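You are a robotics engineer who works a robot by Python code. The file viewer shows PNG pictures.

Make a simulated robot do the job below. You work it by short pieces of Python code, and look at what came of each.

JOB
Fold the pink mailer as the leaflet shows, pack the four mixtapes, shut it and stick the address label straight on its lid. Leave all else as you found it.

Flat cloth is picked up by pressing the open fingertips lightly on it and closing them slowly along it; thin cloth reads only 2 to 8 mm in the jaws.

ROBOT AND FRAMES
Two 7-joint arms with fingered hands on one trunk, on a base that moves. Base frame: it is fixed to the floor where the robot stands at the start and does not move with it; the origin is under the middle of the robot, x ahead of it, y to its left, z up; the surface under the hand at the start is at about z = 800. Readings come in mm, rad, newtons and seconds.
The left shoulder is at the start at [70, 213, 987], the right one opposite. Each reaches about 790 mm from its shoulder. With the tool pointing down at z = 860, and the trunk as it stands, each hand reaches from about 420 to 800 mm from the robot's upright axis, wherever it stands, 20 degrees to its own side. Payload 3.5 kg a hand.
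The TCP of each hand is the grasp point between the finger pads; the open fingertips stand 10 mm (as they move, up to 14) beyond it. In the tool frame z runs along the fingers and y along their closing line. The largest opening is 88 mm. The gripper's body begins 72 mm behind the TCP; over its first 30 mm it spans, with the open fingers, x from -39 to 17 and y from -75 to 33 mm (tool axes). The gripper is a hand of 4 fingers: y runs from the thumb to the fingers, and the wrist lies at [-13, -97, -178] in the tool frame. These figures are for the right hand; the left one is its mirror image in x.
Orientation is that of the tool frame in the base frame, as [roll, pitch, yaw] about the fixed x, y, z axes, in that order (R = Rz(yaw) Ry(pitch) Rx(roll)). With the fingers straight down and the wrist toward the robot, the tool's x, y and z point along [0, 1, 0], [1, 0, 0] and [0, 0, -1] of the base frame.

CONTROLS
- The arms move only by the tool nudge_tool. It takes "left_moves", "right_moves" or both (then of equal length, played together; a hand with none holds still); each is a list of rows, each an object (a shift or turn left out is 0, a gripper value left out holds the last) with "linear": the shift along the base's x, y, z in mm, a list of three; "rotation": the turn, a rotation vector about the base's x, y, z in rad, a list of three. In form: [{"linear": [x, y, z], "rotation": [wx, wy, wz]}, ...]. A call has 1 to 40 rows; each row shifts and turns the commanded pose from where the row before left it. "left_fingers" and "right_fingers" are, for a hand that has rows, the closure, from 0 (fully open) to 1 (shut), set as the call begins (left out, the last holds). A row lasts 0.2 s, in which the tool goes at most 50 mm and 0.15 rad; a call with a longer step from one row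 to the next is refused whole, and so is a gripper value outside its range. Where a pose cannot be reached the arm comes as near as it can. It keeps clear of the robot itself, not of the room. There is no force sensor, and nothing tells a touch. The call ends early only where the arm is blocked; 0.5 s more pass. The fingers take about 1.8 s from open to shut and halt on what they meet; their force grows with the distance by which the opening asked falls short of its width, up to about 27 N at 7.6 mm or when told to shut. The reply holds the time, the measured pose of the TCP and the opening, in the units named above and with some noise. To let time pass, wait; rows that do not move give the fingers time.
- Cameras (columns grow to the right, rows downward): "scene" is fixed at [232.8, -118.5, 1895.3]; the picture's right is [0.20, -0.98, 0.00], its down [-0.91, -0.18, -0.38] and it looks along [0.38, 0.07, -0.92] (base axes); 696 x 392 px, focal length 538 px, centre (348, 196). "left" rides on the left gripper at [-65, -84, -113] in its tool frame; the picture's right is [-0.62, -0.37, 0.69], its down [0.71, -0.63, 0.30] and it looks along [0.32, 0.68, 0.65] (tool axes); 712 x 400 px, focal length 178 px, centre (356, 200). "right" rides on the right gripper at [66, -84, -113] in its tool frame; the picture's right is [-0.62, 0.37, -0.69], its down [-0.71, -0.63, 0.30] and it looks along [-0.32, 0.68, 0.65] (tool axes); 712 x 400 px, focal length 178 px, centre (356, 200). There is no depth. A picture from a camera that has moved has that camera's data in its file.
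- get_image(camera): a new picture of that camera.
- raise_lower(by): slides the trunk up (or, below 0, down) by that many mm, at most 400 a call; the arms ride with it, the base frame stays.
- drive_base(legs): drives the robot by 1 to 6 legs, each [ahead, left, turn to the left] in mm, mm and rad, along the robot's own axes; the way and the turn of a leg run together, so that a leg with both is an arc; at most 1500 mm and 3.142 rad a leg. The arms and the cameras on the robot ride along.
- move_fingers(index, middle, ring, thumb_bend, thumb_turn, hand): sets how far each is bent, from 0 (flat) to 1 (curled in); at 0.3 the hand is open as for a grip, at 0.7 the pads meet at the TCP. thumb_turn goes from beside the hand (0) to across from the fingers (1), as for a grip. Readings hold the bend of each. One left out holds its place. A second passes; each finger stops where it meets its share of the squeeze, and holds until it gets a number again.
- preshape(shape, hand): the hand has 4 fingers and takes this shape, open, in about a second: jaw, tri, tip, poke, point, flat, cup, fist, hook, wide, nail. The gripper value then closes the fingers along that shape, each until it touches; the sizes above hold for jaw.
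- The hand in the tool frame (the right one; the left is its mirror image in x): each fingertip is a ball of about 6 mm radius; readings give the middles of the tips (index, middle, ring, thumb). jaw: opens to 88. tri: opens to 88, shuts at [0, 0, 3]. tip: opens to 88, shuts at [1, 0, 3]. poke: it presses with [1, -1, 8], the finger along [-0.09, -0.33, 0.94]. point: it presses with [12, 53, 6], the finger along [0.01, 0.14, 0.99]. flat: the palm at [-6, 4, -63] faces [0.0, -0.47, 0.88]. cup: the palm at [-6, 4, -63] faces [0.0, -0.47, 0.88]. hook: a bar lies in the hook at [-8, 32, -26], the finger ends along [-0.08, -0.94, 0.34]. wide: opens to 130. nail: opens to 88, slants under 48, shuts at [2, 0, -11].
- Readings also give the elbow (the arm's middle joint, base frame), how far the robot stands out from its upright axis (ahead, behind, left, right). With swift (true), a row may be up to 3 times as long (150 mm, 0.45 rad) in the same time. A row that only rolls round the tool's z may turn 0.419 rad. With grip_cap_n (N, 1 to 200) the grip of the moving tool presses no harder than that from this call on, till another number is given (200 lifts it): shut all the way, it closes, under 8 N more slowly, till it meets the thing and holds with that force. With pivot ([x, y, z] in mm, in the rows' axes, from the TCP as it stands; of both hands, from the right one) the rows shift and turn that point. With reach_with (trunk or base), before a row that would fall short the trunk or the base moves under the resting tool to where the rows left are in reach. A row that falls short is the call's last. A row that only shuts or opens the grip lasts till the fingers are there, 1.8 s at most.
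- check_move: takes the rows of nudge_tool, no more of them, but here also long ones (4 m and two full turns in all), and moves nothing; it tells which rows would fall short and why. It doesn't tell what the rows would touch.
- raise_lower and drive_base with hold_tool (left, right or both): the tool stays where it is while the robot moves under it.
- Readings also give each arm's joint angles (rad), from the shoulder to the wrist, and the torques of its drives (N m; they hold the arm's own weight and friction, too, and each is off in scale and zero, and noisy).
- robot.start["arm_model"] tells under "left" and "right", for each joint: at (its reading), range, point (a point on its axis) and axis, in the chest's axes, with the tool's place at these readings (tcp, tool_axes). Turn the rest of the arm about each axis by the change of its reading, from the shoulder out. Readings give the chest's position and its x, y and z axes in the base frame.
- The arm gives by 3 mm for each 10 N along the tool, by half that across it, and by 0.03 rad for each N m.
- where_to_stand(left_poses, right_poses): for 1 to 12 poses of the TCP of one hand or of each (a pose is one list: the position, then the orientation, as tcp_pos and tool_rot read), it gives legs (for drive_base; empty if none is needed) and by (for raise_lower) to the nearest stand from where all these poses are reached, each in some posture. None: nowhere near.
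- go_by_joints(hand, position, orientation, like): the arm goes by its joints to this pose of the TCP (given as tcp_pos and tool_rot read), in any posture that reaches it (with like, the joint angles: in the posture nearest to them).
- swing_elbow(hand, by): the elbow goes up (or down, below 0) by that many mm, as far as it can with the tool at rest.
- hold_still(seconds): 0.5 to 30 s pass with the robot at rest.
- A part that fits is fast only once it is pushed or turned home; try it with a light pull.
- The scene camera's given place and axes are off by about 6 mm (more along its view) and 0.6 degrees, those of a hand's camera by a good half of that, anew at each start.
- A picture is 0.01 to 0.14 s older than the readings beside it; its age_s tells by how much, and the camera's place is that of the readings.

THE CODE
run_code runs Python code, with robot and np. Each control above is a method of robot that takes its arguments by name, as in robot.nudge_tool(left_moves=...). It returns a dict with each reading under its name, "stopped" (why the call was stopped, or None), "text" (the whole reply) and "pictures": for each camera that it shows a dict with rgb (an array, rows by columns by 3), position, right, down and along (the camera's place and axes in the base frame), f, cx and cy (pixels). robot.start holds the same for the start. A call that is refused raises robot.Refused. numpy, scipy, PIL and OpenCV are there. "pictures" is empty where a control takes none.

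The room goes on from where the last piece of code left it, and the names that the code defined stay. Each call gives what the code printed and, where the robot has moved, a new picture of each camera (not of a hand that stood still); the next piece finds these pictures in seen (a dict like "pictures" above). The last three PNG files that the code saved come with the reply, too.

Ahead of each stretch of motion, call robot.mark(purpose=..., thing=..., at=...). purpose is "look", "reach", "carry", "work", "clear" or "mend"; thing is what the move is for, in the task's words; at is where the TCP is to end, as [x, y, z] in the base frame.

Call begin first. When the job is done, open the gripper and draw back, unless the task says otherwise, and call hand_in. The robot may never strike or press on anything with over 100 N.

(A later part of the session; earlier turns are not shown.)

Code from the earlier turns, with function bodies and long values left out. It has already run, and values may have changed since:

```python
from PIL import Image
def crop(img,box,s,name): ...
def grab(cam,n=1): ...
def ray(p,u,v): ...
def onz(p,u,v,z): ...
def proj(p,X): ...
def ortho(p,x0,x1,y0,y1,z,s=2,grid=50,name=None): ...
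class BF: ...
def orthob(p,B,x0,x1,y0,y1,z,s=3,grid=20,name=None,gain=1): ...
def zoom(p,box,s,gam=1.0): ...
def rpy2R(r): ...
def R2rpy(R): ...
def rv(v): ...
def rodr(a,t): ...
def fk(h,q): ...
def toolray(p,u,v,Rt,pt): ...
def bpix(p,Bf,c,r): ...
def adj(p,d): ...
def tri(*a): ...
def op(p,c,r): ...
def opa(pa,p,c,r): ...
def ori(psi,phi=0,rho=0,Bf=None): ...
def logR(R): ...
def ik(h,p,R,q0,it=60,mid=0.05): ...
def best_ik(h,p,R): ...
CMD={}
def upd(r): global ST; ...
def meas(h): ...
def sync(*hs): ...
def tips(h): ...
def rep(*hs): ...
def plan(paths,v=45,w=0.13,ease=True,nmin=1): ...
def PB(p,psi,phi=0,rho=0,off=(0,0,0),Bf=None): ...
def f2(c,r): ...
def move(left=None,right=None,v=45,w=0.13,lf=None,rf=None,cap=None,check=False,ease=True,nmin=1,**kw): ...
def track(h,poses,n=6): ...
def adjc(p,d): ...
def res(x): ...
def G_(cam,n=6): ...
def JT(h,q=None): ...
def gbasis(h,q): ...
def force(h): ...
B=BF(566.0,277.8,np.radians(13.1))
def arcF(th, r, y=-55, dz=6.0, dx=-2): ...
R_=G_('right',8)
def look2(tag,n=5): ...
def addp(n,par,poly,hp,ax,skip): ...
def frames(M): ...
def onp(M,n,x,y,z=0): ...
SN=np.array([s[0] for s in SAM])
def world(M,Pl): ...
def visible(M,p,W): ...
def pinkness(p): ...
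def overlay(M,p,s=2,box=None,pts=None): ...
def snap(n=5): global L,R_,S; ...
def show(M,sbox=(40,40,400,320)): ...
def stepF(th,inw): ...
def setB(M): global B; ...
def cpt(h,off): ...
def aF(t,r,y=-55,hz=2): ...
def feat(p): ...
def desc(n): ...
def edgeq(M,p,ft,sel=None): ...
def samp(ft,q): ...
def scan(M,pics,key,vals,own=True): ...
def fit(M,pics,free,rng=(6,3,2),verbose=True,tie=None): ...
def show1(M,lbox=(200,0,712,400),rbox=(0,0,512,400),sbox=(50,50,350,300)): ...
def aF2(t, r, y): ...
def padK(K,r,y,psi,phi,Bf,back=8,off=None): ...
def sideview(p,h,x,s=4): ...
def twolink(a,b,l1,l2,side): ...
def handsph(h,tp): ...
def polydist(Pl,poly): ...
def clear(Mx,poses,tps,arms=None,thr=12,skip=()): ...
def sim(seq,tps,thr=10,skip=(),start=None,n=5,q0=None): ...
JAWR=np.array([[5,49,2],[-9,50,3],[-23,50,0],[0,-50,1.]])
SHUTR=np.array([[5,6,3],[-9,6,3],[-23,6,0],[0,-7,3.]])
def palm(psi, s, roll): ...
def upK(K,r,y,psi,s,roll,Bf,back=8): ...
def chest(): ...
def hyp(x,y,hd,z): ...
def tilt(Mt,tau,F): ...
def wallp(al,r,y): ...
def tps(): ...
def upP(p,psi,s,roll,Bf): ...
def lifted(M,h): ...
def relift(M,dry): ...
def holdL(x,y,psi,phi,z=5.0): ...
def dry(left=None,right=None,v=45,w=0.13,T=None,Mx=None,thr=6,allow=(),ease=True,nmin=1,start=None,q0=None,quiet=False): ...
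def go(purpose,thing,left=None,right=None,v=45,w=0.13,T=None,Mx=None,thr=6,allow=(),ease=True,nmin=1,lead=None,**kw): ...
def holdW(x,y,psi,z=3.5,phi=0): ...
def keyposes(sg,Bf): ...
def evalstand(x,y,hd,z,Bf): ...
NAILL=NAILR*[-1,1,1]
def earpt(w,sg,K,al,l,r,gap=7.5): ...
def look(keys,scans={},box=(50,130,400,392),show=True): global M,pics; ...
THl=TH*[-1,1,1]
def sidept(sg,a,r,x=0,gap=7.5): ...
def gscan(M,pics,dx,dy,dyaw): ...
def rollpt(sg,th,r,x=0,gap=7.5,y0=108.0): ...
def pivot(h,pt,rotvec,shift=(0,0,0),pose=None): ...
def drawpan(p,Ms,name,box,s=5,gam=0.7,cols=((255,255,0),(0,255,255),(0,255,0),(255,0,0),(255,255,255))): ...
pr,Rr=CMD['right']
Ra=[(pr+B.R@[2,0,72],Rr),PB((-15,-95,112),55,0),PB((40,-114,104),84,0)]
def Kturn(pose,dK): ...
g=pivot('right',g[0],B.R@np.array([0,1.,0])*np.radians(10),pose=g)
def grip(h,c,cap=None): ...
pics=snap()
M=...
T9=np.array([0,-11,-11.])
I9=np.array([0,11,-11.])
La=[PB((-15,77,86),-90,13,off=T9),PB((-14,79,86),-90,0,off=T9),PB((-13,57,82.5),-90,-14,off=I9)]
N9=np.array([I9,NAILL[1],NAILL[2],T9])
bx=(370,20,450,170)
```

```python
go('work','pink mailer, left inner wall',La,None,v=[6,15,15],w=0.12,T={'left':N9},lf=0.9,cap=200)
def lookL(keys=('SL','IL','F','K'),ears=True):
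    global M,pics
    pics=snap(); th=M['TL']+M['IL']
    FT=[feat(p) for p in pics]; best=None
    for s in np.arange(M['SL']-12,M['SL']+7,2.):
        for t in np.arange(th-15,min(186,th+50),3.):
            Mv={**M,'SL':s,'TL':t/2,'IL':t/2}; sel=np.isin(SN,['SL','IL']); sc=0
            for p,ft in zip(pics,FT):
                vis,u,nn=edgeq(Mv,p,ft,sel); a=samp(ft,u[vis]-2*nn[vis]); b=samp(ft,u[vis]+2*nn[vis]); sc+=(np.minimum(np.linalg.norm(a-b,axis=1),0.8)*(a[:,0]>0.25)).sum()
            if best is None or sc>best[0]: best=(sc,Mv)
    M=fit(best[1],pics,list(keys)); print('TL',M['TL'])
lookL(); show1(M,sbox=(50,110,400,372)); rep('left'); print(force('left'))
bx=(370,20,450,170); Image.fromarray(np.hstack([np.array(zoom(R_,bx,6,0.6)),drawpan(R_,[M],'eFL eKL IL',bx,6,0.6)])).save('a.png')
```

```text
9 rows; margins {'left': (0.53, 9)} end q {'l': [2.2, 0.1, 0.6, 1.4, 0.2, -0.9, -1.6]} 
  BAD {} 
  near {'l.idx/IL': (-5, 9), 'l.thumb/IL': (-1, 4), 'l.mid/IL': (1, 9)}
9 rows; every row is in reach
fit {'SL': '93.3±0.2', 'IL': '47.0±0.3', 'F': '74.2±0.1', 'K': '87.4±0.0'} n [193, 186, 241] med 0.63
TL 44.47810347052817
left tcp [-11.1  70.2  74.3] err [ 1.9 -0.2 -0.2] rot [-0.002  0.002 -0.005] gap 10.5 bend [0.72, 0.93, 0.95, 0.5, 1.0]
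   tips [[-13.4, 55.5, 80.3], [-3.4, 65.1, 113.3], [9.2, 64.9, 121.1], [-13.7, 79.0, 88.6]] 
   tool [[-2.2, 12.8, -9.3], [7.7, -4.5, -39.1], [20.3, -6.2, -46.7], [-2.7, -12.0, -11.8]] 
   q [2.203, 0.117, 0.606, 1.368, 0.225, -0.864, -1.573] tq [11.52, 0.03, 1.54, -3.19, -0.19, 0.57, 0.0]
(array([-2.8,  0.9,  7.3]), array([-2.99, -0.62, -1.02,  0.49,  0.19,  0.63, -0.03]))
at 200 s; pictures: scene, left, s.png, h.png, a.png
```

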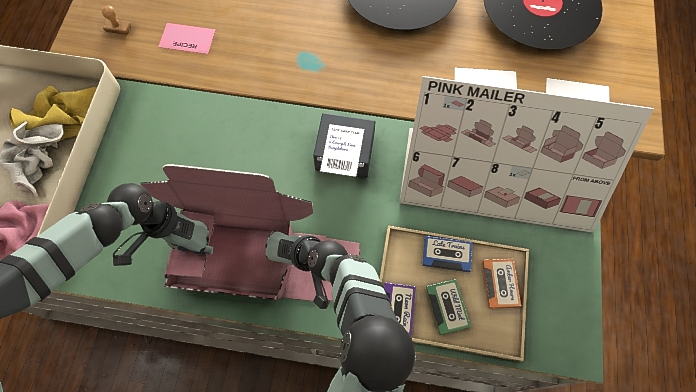

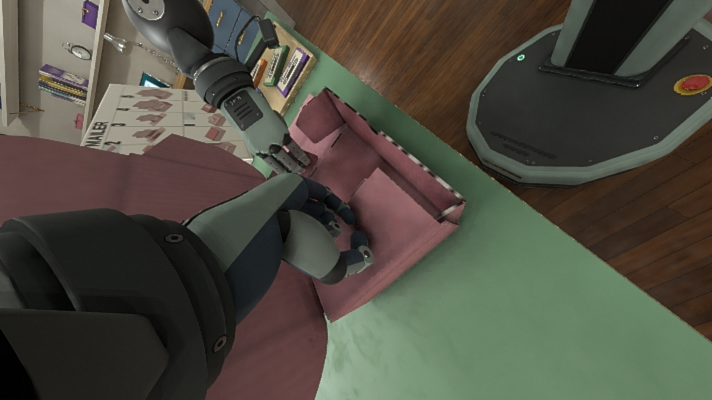

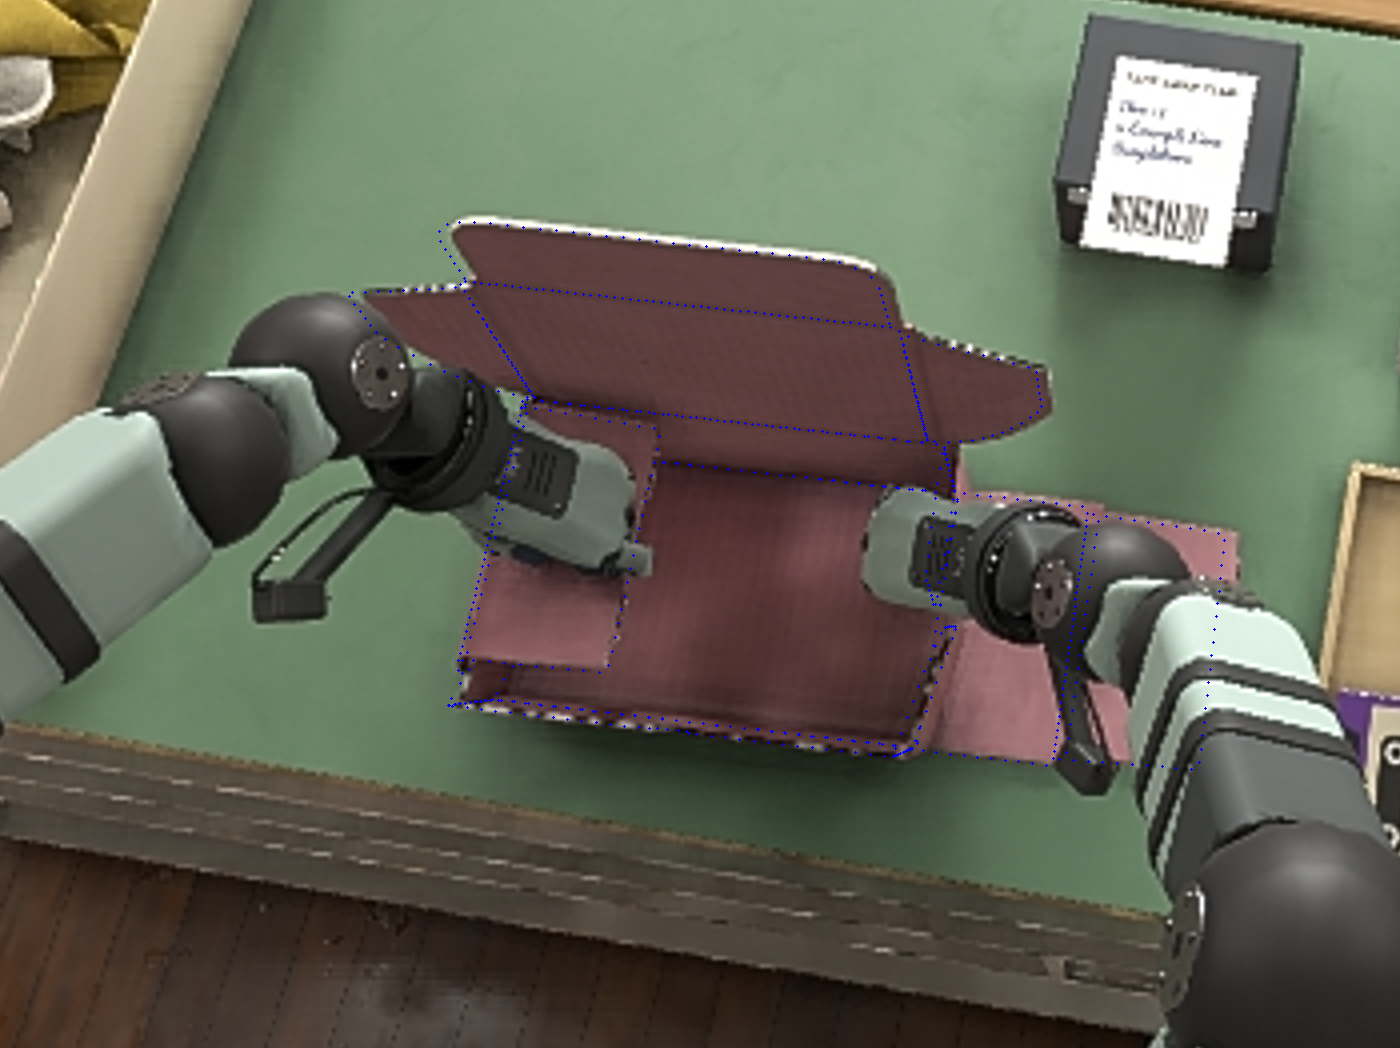

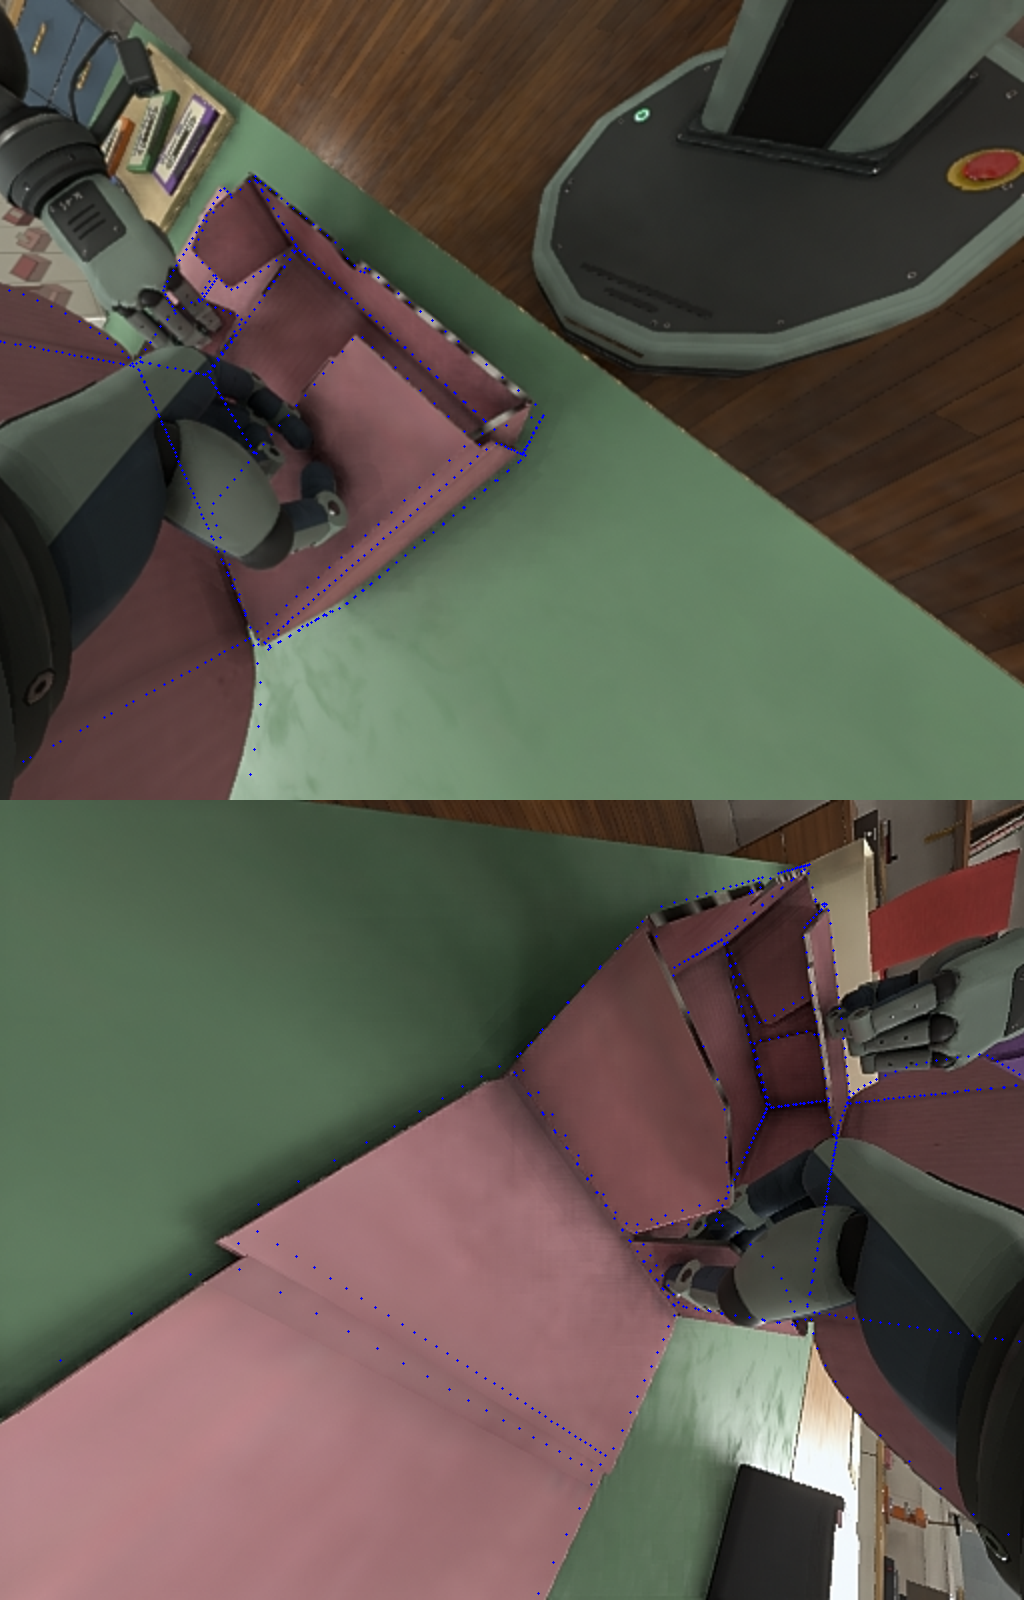

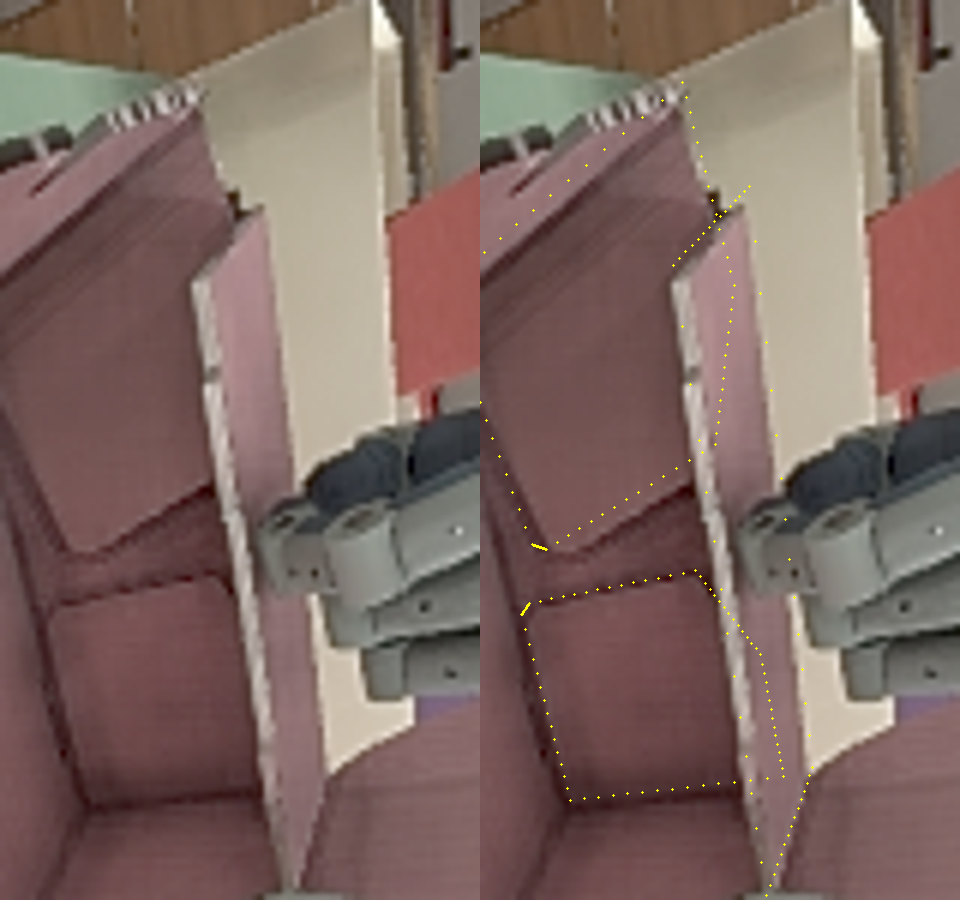

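```python
M['y']-=3; M['SL']=90.5; M=fit(M,pics,['x','y','yaw','SL','IL','F','K']); setB(M); print(B.l(tips('left')).round(1))
tipw=np.array([-9,60,81.5])
offs=[np.array(o,float) for o in ((0,21,-10),(0,30,0),(0,40,2),(0,50,2))]
La=[PB(tipw,-90,-14,off=o) for o in offs]
d=[np.linalg.norm(La[0][0]-CMD['left'][0])]+[np.linalg.norm(La[i+1][0]-La[i][0]) for i in range(3)]
vv=[a/b for a,b in zip(d,(2.25,1.8,2,2))]; print(np.round(vv,1))
go('work','pink mailer, left inner wall',La,None,v=vv,ease=False,T={'left':NAILL},lf=0.0)
rep('left'); lookL(('x','y','yaw','SL','IL','F','K')); setB(M); show1(M,sbox=(50,110,400,372))
```

```text
fit {'x': '500.8±0.1', 'y': '172.1±0.1', 'yaw': '4.5±0.0', 'SL': '90.0±0.2', 'IL': '50.6±0.4', 'F': '73.9±0.1', 'K': '87.7±0.0'} n [259, 286, 281] med 0.55
[[-14.8  59.8  80.3]
 [ -4.8  69.4 113.3]
 [  7.8  69.2 121.1]
 [-15.2  83.3  88.6]]
[4.5 7.5 5.1 5. ]
9 rows; margins {'left': (0.52, 1)} end q {'l': [2.2, 0.2, 0.6, 1.3, 0.3, -0.9, -1.6]} 
  BAD {} 
  near {'l.idx/IL': (-7, 4)}
9 rows; every row is in reach
left tcp [ -9.3 105.8  92.1] err [-0.3 -2.2 -3.4] rot [-0.004  0.002 -0.004] gap 78.1 bend [0.3, 0.93, 0.95, 0.34, 0.97]
   tips [[-9.8, 57.8, 78.3], [-1.6, 100.8, 131.1], [11.0, 100.6, 138.9], [-9.5, 154.6, 103.1]] 
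   tool [[-0.2, 49.9, 2.0], [7.7, -4.5, -39.1], [20.3, -6.2, -46.7], [-0.4, -50.0, 0.9]] 
   q [2.244, 0.168, 0.559, 1.365, 0.211, -0.925, -1.611] tq [13.17, 0.59, 2.1, -2.78, -0.32, 0.04, 0.06]
fit {'x': '501.4±0.1', 'y': '171.7±0.1', 'yaw': '4.4±0.0', 'SL': '73.7±0.1', 'IL': '42.2±0.4', 'F': '69.8±0.2', 'K': '88.4±0.1'} n [309, 298, 299] med 0.56
TL 40.03439460249856
at 203 s; pictures: scene, left, s.png, h.png
```

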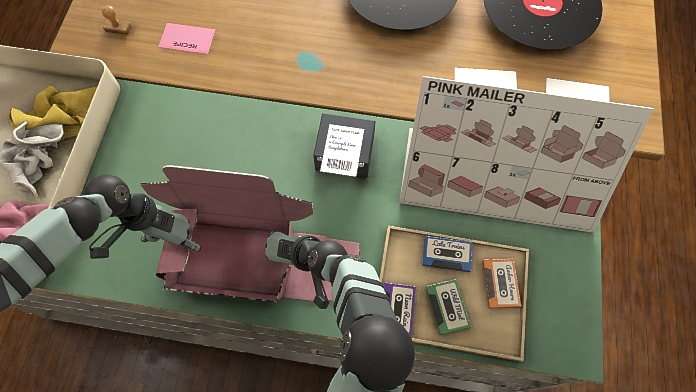

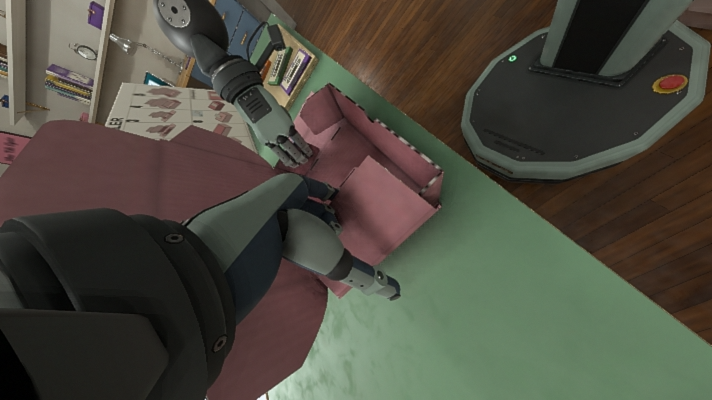

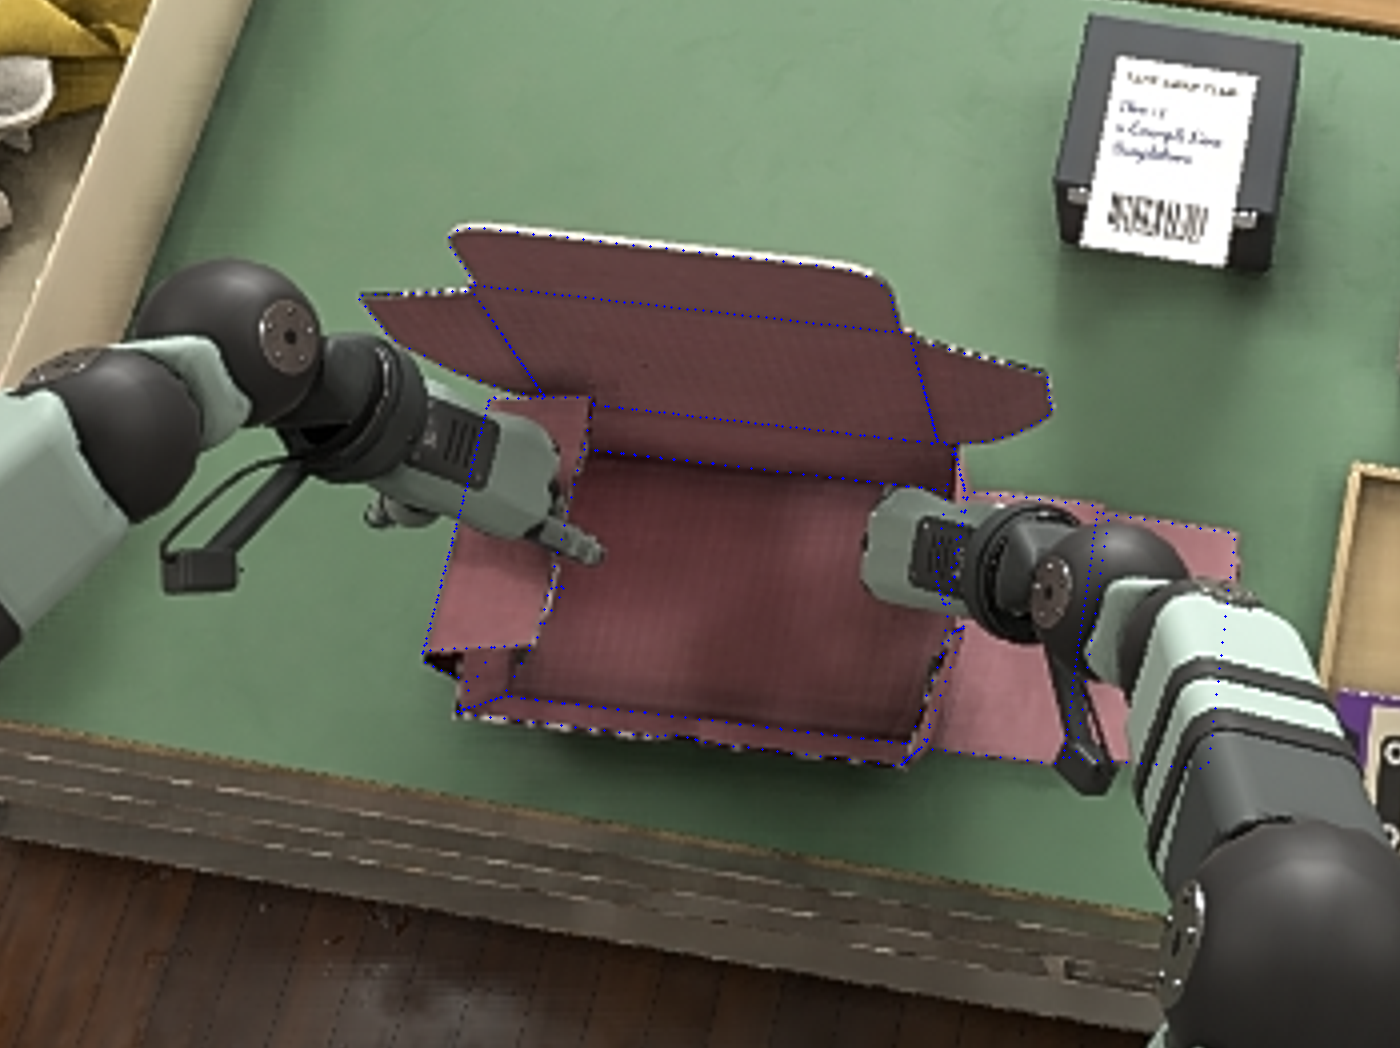

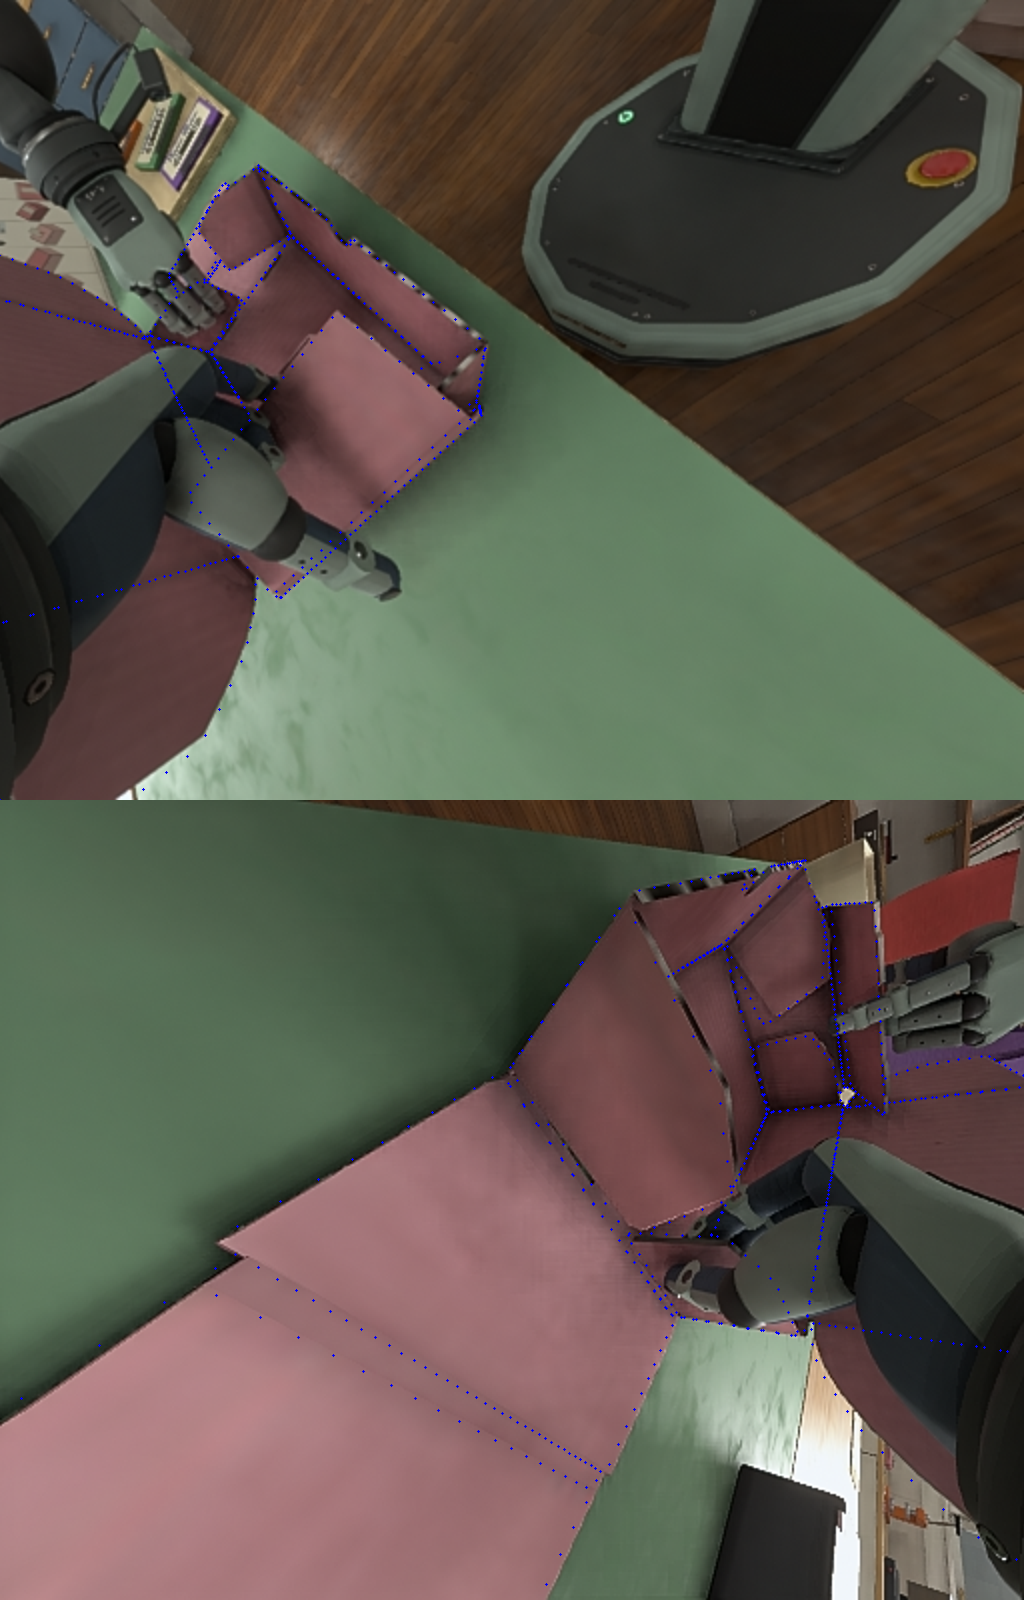

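```python
M['eFL']=88; M['eKL']=85
FT3=np.array([0,50,2.5]); TM=np.array([0,-9,2.])
pl,Rl=CMD['left']; pr,Rr=CMD['right']
La=[PB((-9,66,112),-90,-8,off=FT3),PB((-9,100,150),-90,6,off=FT3),PB((-8,180,150),-90,28,off=FT3)]
Ra=[(pr+[0,0,-2.5],Rr)]*3
Mf=lambda t:{**M,'SL':74-27*min(1,t*1.8),'TL':41-20*min(1,t*1.8),'IL':41-20*min(1,t*1.8)}
go('mend','pink mailer, left inner wall',La,Ra,v=[22,35,45],Mx=Mf,lead='left',cap=14)
upd(robot.move_fingers(index=0.3,middle=0.3,ring=0.3,thumb_bend=0.68,hand='left'))
M.update(SL=50,TL=22,IL=22); lookL(('x','y','yaw','SL','IL','F','K')); setB(M); show1(M,sbox=(50,110,400,372)); rep(); print(force('right'))
```

```text
7 rows; margins {'left': (0.61, 1), 'right': (0.66, 6)} end q {'l': [1.9, 0.8, 0.9, 1.1, -0.2, -1.4, -1.6], 'r': [2.3, 0.3, 0.1, 1.8, -0.4, -0.2, -1.6]} 
  BAD {} 
  near {'r.idx/eKR': (-4, 1), 'r.mid/eKR': (-3, 1), 'r.rng/eKR': (-2, 1), 'r.thumb/eKR': (0, 1), 'l.mid/IL': (2, 1), 'l.rng/IL': (3, 1)}
7 rows; every row is in reach
fit {'x': '503.9±0.1', 'y': '170.8±0.1', 'yaw': '4.2±0.0', 'SL': '50.9±0.3', 'IL': '22.9±0.6', 'F': '67.0±0.2', 'K': '91.7±0.1'} n [317, 210, 218] med 0.46
TL 26.5
left tcp [-10.4 225.1 129.2] err [ 0.8 -1.3  0.5] rot [ 0.006  0.    -0.   ] gap 40.0 bend [0.32, 0.74, 0.76, 0.68, 0.98]
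   tips [[-15.3, 183.2, 147.5], [-2.6, 221.4, 147.5], [11.0, 228.4, 150.7], [-15.8, 232.0, 123.2]] 
   tool [[-5.0, 45.6, 3.2], [7.8, 11.8, -14.5], [21.5, 7.1, -20.6], [-5.3, -8.9, 2.1]] 
   q [1.89, 0.749, 0.887, 1.096, -0.14, -1.363, -1.653] tq [13.62, -4.14, 3.61, -1.7, -0.76, 0.03, 0.05]
right tcp [  20.2 -106.4   30.1] err [2.5 1.4 0.1] rot [-0.003  0.    -0.001] gap 0.1 bend [0.71, 0.71, 0.71, 0.68, 1.0]
   tips [[14.9, -106.0, 25.2], [29.2, -104.8, 31.8], [41.0, -103.9, 39.0], [20.2, -114.5, 26.3]] 
   tool [[6.8, 0.1, 2.6], [-8.9, 2.0, 1.8], [-22.4, 3.6, -0.5], [1.1, -8.2, 3.5]] 
   q [2.307, 0.318, 0.119, 1.801, -0.394, -0.159, -1.62] tq [12.39, -1.55, 1.63, -3.13, -0.27, 0.22, 0.01]
(array([0.2, 1.6, 1. ]), array([-0.56,  0.33, -0.47, -0.12,  0.61, -0.14,  0.03]))
at 209 s; pictures: scene, left, s.png, h.png
```

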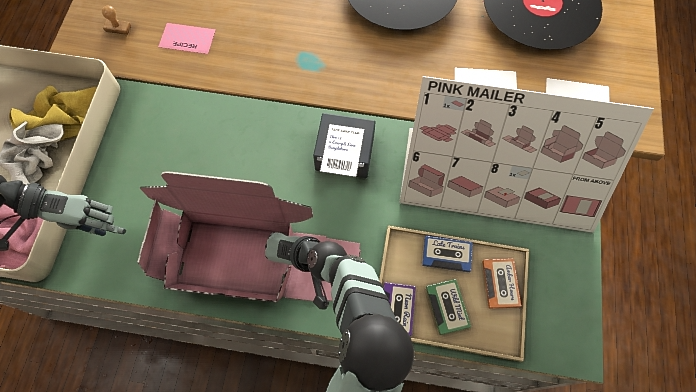

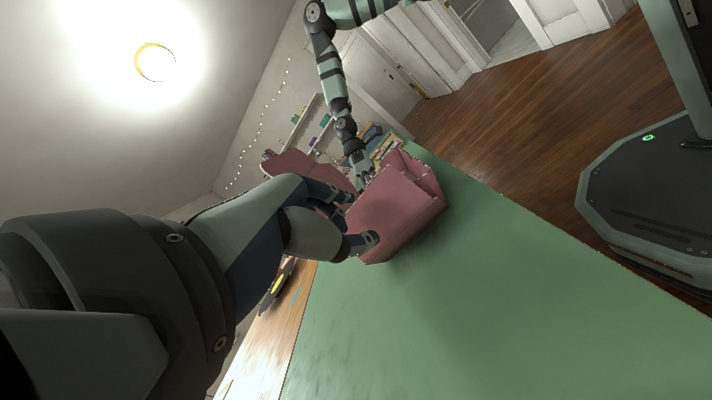

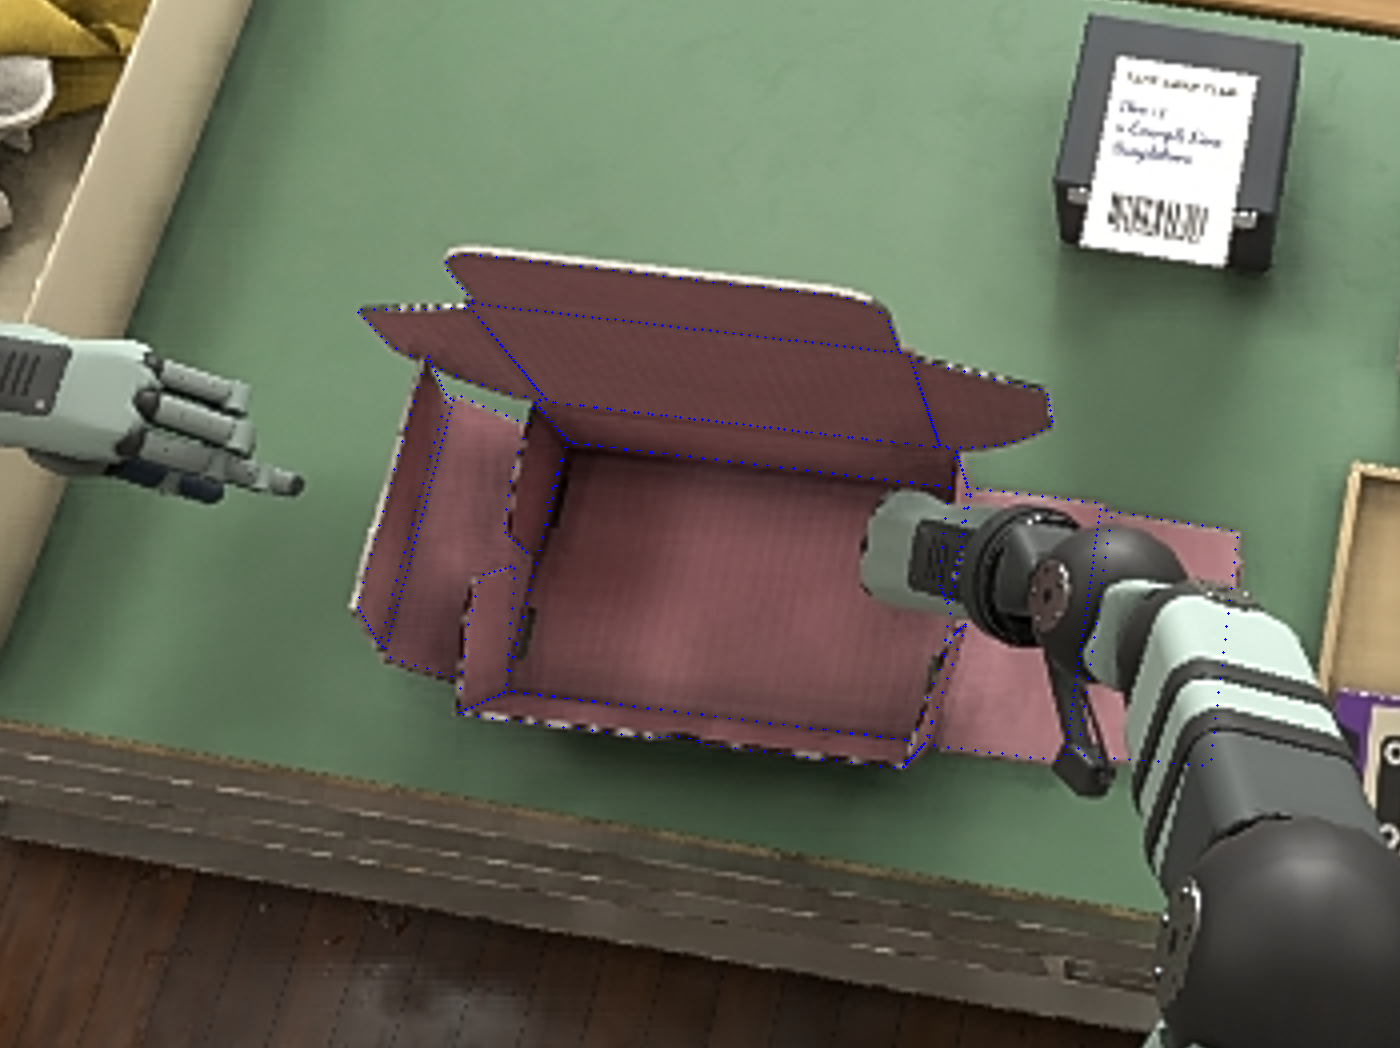

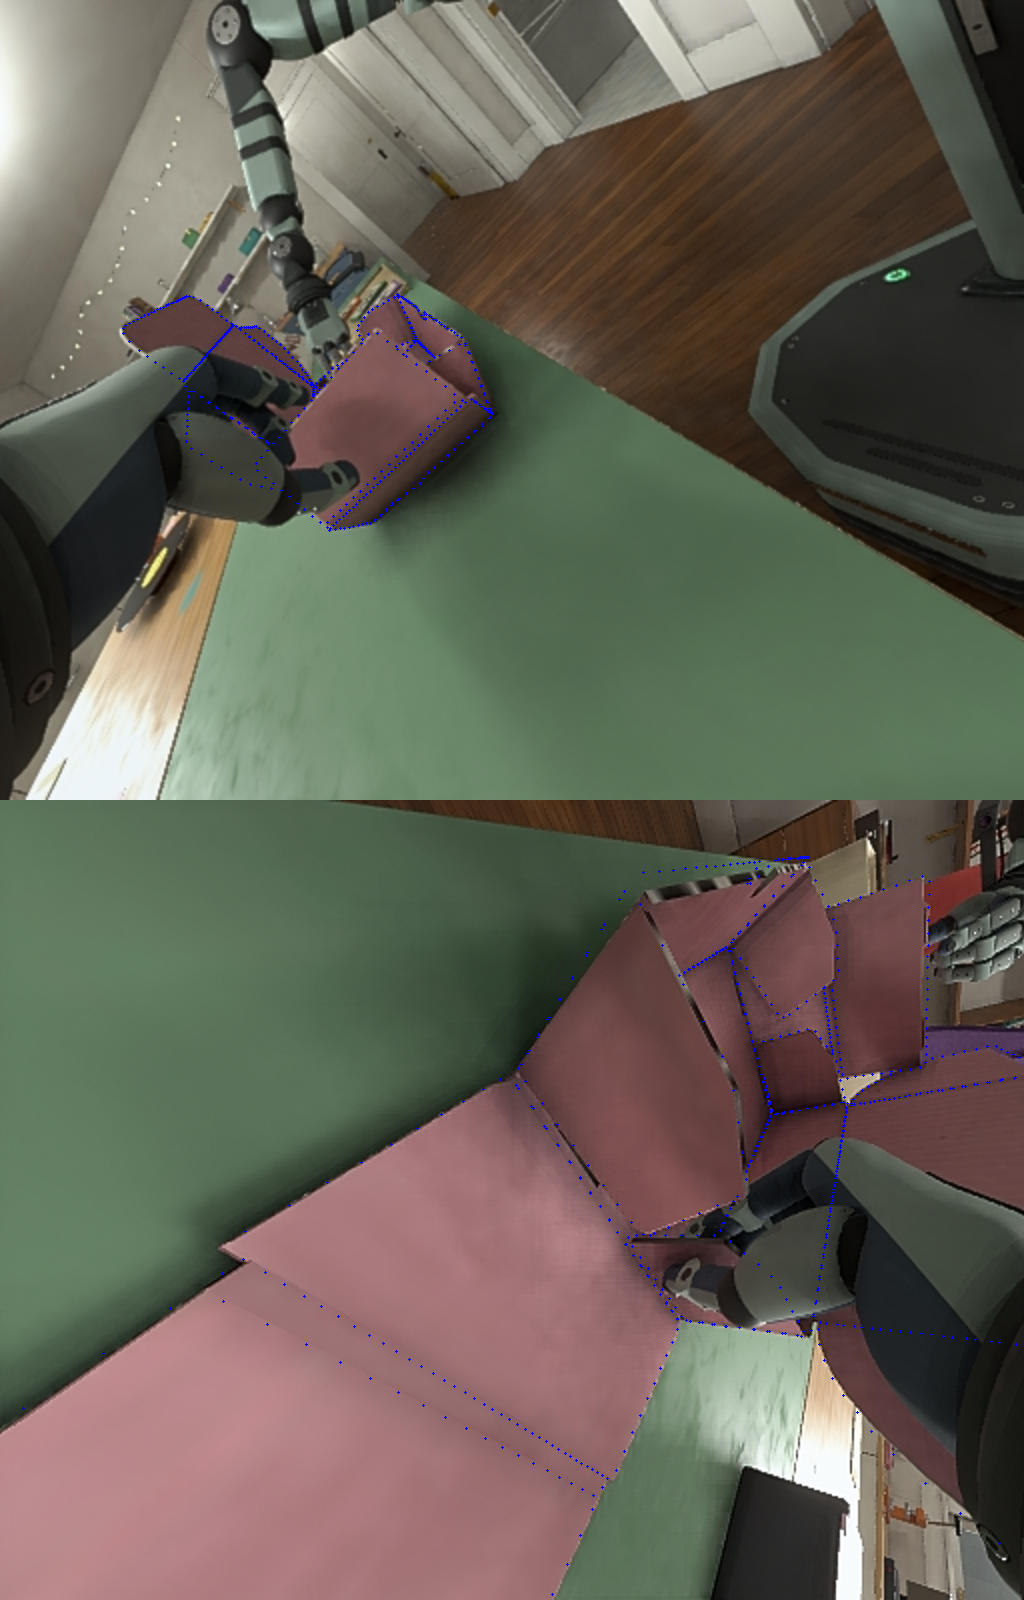

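```python
PUSH=np.array([[-5,49,2],[9,50,3],[23,50,0],[-3,-9,2.]])
pr,Rr=CMD['right']
print(onp(M,'IL',0,254.5),B.l(onp(M,'IL',0,254.5)),B.l(onp(M,'IL',0,235)))
La=[PB((-9,172,122),-90,31,off=FT3),PB((-9,163,110),-90,32,off=FT3)]
go('reach','pink mailer, left inner wall',La,[(pr+[0,0,1],Rr),(pr+[0,0,2],Rr)],v=[25,14],T={'left':PUSH},lead='left'); rep()
```

```text
[493.5063521  314.11800993 929.27233286] [-7.43409710e-15  1.43742182e+02  1.29272333e+02] [-1.44952870e-14  1.47231939e+02  1.10087141e+02]
3 rows; margins {'left': (0.64, 1), 'right': (0.65, 3)} end q {'l': [1.7, 0.7, 1.0, 1.1, -0.2, -1.3, -1.6], 'r': [2.3, 0.3, 0.1, 1.8, -0.4, -0.2, -1.6]} 
  BAD {} 
  near {'r.idx/eKR': (-5, 1), 'r.mid/eKR': (-4, 1), 'r.rng/eKR': (-3, 1), 'r.thumb/eKR': (-2, 1)}
3 rows; every row is in reach
left tcp [ -7.2 206.2  82.7] err [ 1.8 -0.5 -2.9] rot [ 0.002 -0.001 -0.003] gap 40.5 bend [0.32, 0.49, 0.61, 0.68, 0.98]
   tips [[-12.4, 165.8, 104.1], [1.7, 180.5, 102.7], [15.0, 192.5, 102.4], [-12.5, 212.7, 76.2]] 
   tool [[-5.0, 45.6, 3.2], [9.0, 32.4, -3.4], [22.3, 22.0, -9.5], [-5.3, -8.9, 2.1]] 
   q [1.724, 0.731, 0.967, 1.072, -0.199, -1.325, -1.679] tq [13.57, -2.42, 3.47, -1.5, -0.84, 0.08, 0.03]
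right tcp [  20.5 -108.1   30.4] err [ 2.8 -0.3 -1.6] rot [-0.002  0.001 -0.001] gap 0.1 bend [0.71, 0.71, 0.71, 0.68, 1.0]
   tips [[15.2, -107.7, 25.5], [30.1, -105.2, 32.3], [41.2, -105.6, 39.3], [20.4, -116.2, 26.5]] 
   tool [[6.8, 0.1, 2.6], [-9.4, 3.4, 1.8], [-22.4, 3.6, -0.5], [1.1, -8.2, 3.5]] 
   q [2.314, 0.316, 0.119, 1.805, -0.391, -0.162, -1.614] tq [13.47, -1.16, 2.31, -3.22, -0.8, 0.06, 0.05]
at 210 s; pictures: scene, left
```

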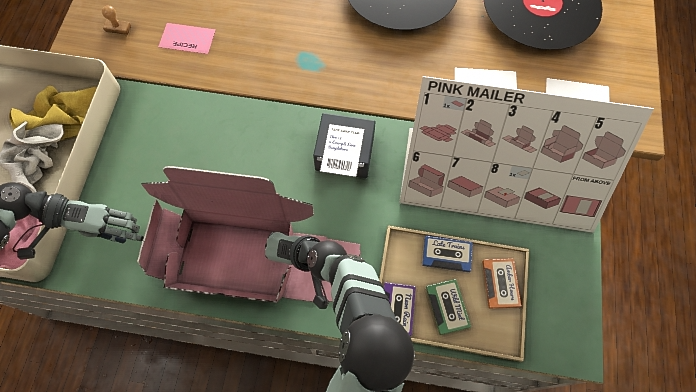

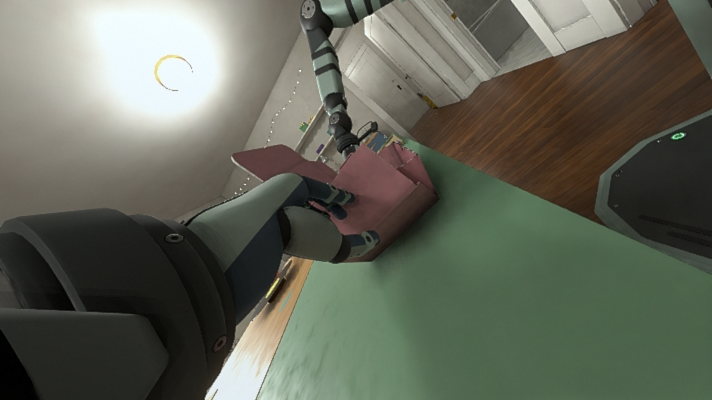

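```python
dz=np.array([0,-1,3.])
La=[PB(np.array((-9,y,z))+dz,-90,phi,off=FT3) for y,z,phi in ((150,109,32),(113,115,32),(78,105,30),(66,85,20))]
for p in La: print(B.l(p[0]+p[1]@TM).round(1))
def Mf(t):
    return {**M,'SL':np.interp(t,[0,.15,.45,.75,1],[51,52,72,88,88]),'TL':np.interp(t,[0,.45,.75,1],[24,26,31,44]),'IL':np.interp(t,[0,.45,.75,1],[24,26,31,44]),'K':89}
go('work','pink mailer, left inner wall',La,None,v=[14,18,18,14],T={'left':PUSH},Mx=Mf)
M.update(SL=88,TL=42,IL=42,K=89); lookL(('x','y','yaw','SL','IL','F','K')); setB(M); show1(M,sbox=(50,110,400,372)); rep(); print(force('left'))
bx=(370,20,450,170); Image.fromarray(np.hstack([np.array(zoom(R_,bx,6,0.6)),drawpan(R_,[M],'eFL eKL IL',bx,6,0.6)])).save('a.png')
```

```text
[ -9.  199.3  81.2]
[ -9.  162.3  87.2]
[ -9.  128.3  78.9]
[ -9.  120.6  68.3]
8 rows; margins {'left': (0.7, 1)} end q {'l': [1.9, 0.5, 0.7, 1.3, -0.2, -1.0, -1.6]} 
  BAD {} 
  near {'l.mid/IL': (-3, 7), 'l.idx/IL': (-2, 7), 'l.thumb/SL': (-1, 8), 'l.rng/IL': (0, 7), 'l.thumb/TL': (0, 8)}
8 rows; every row is in reach
fit {'x': '504.1±0.1', 'y': '165.1±0.1', 'yaw': '3.2±0.0', 'SL': '90.1±0.2', 'IL': '49.6±0.3', 'F': '68.7±0.1', 'K': '88.7±0.0'} n [300, 243, 251] med 0.49
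TL 40.5
left tcp [-10.7 116.6  73.8] err [-0.1 -1.7  0.6] rot [-0.007 -0.004 -0.003] gap 42.0 bend [0.32, 0.35, 0.42, 0.68, 0.98]
   tips [[-14.0, 70.1, 87.6], [-1.0, 73.7, 88.6], [12.7, 82.5, 88.1], [-16.1, 124.1, 68.7]] 
   tool [[-3.8, 48.3, 3.3], [9.3, 45.4, 1.2], [23.1, 37.1, -1.3], [-5.3, -8.9, 2.1]] 
   q [1.895, 0.567, 0.867, 1.311, 0.003, -0.991, -1.726] tq [11.15, -4.55, 2.79, -1.04, -0.43, 0.39, 0.0]
right tcp [  22.1 -102.2   30.5] err [ 2.5 -0.4 -1.5] rot [-0.002  0.001 -0.003] gap 0.1 bend [0.7, 0.72, 0.72, 0.68, 1.0]
   tips [[20.1, -100.5, 25.1], [30.7, -102.1, 32.9], [42.4, -101.3, 39.7], [22.1, -110.4, 26.6]] 
   tool [[3.9, 1.5, 4.3], [-8.9, 0.5, 1.0], [-22.2, 1.8, -0.9], [1.1, -8.2, 3.5]] 
   q [2.316, 0.316, 0.119, 1.803, -0.391, -0.164, -1.613] tq [13.1, -2.04, 2.86, -3.36, -1.01, 0.05, 0.01]
(array([-2.3,  5.9,  8.6]), array([-3.66, -3.15, -1.65,  0.9 ,  0.44,  0.56, -0.06]))
at 212 s; pictures: scene, left, s.png, h.png, a.png
```

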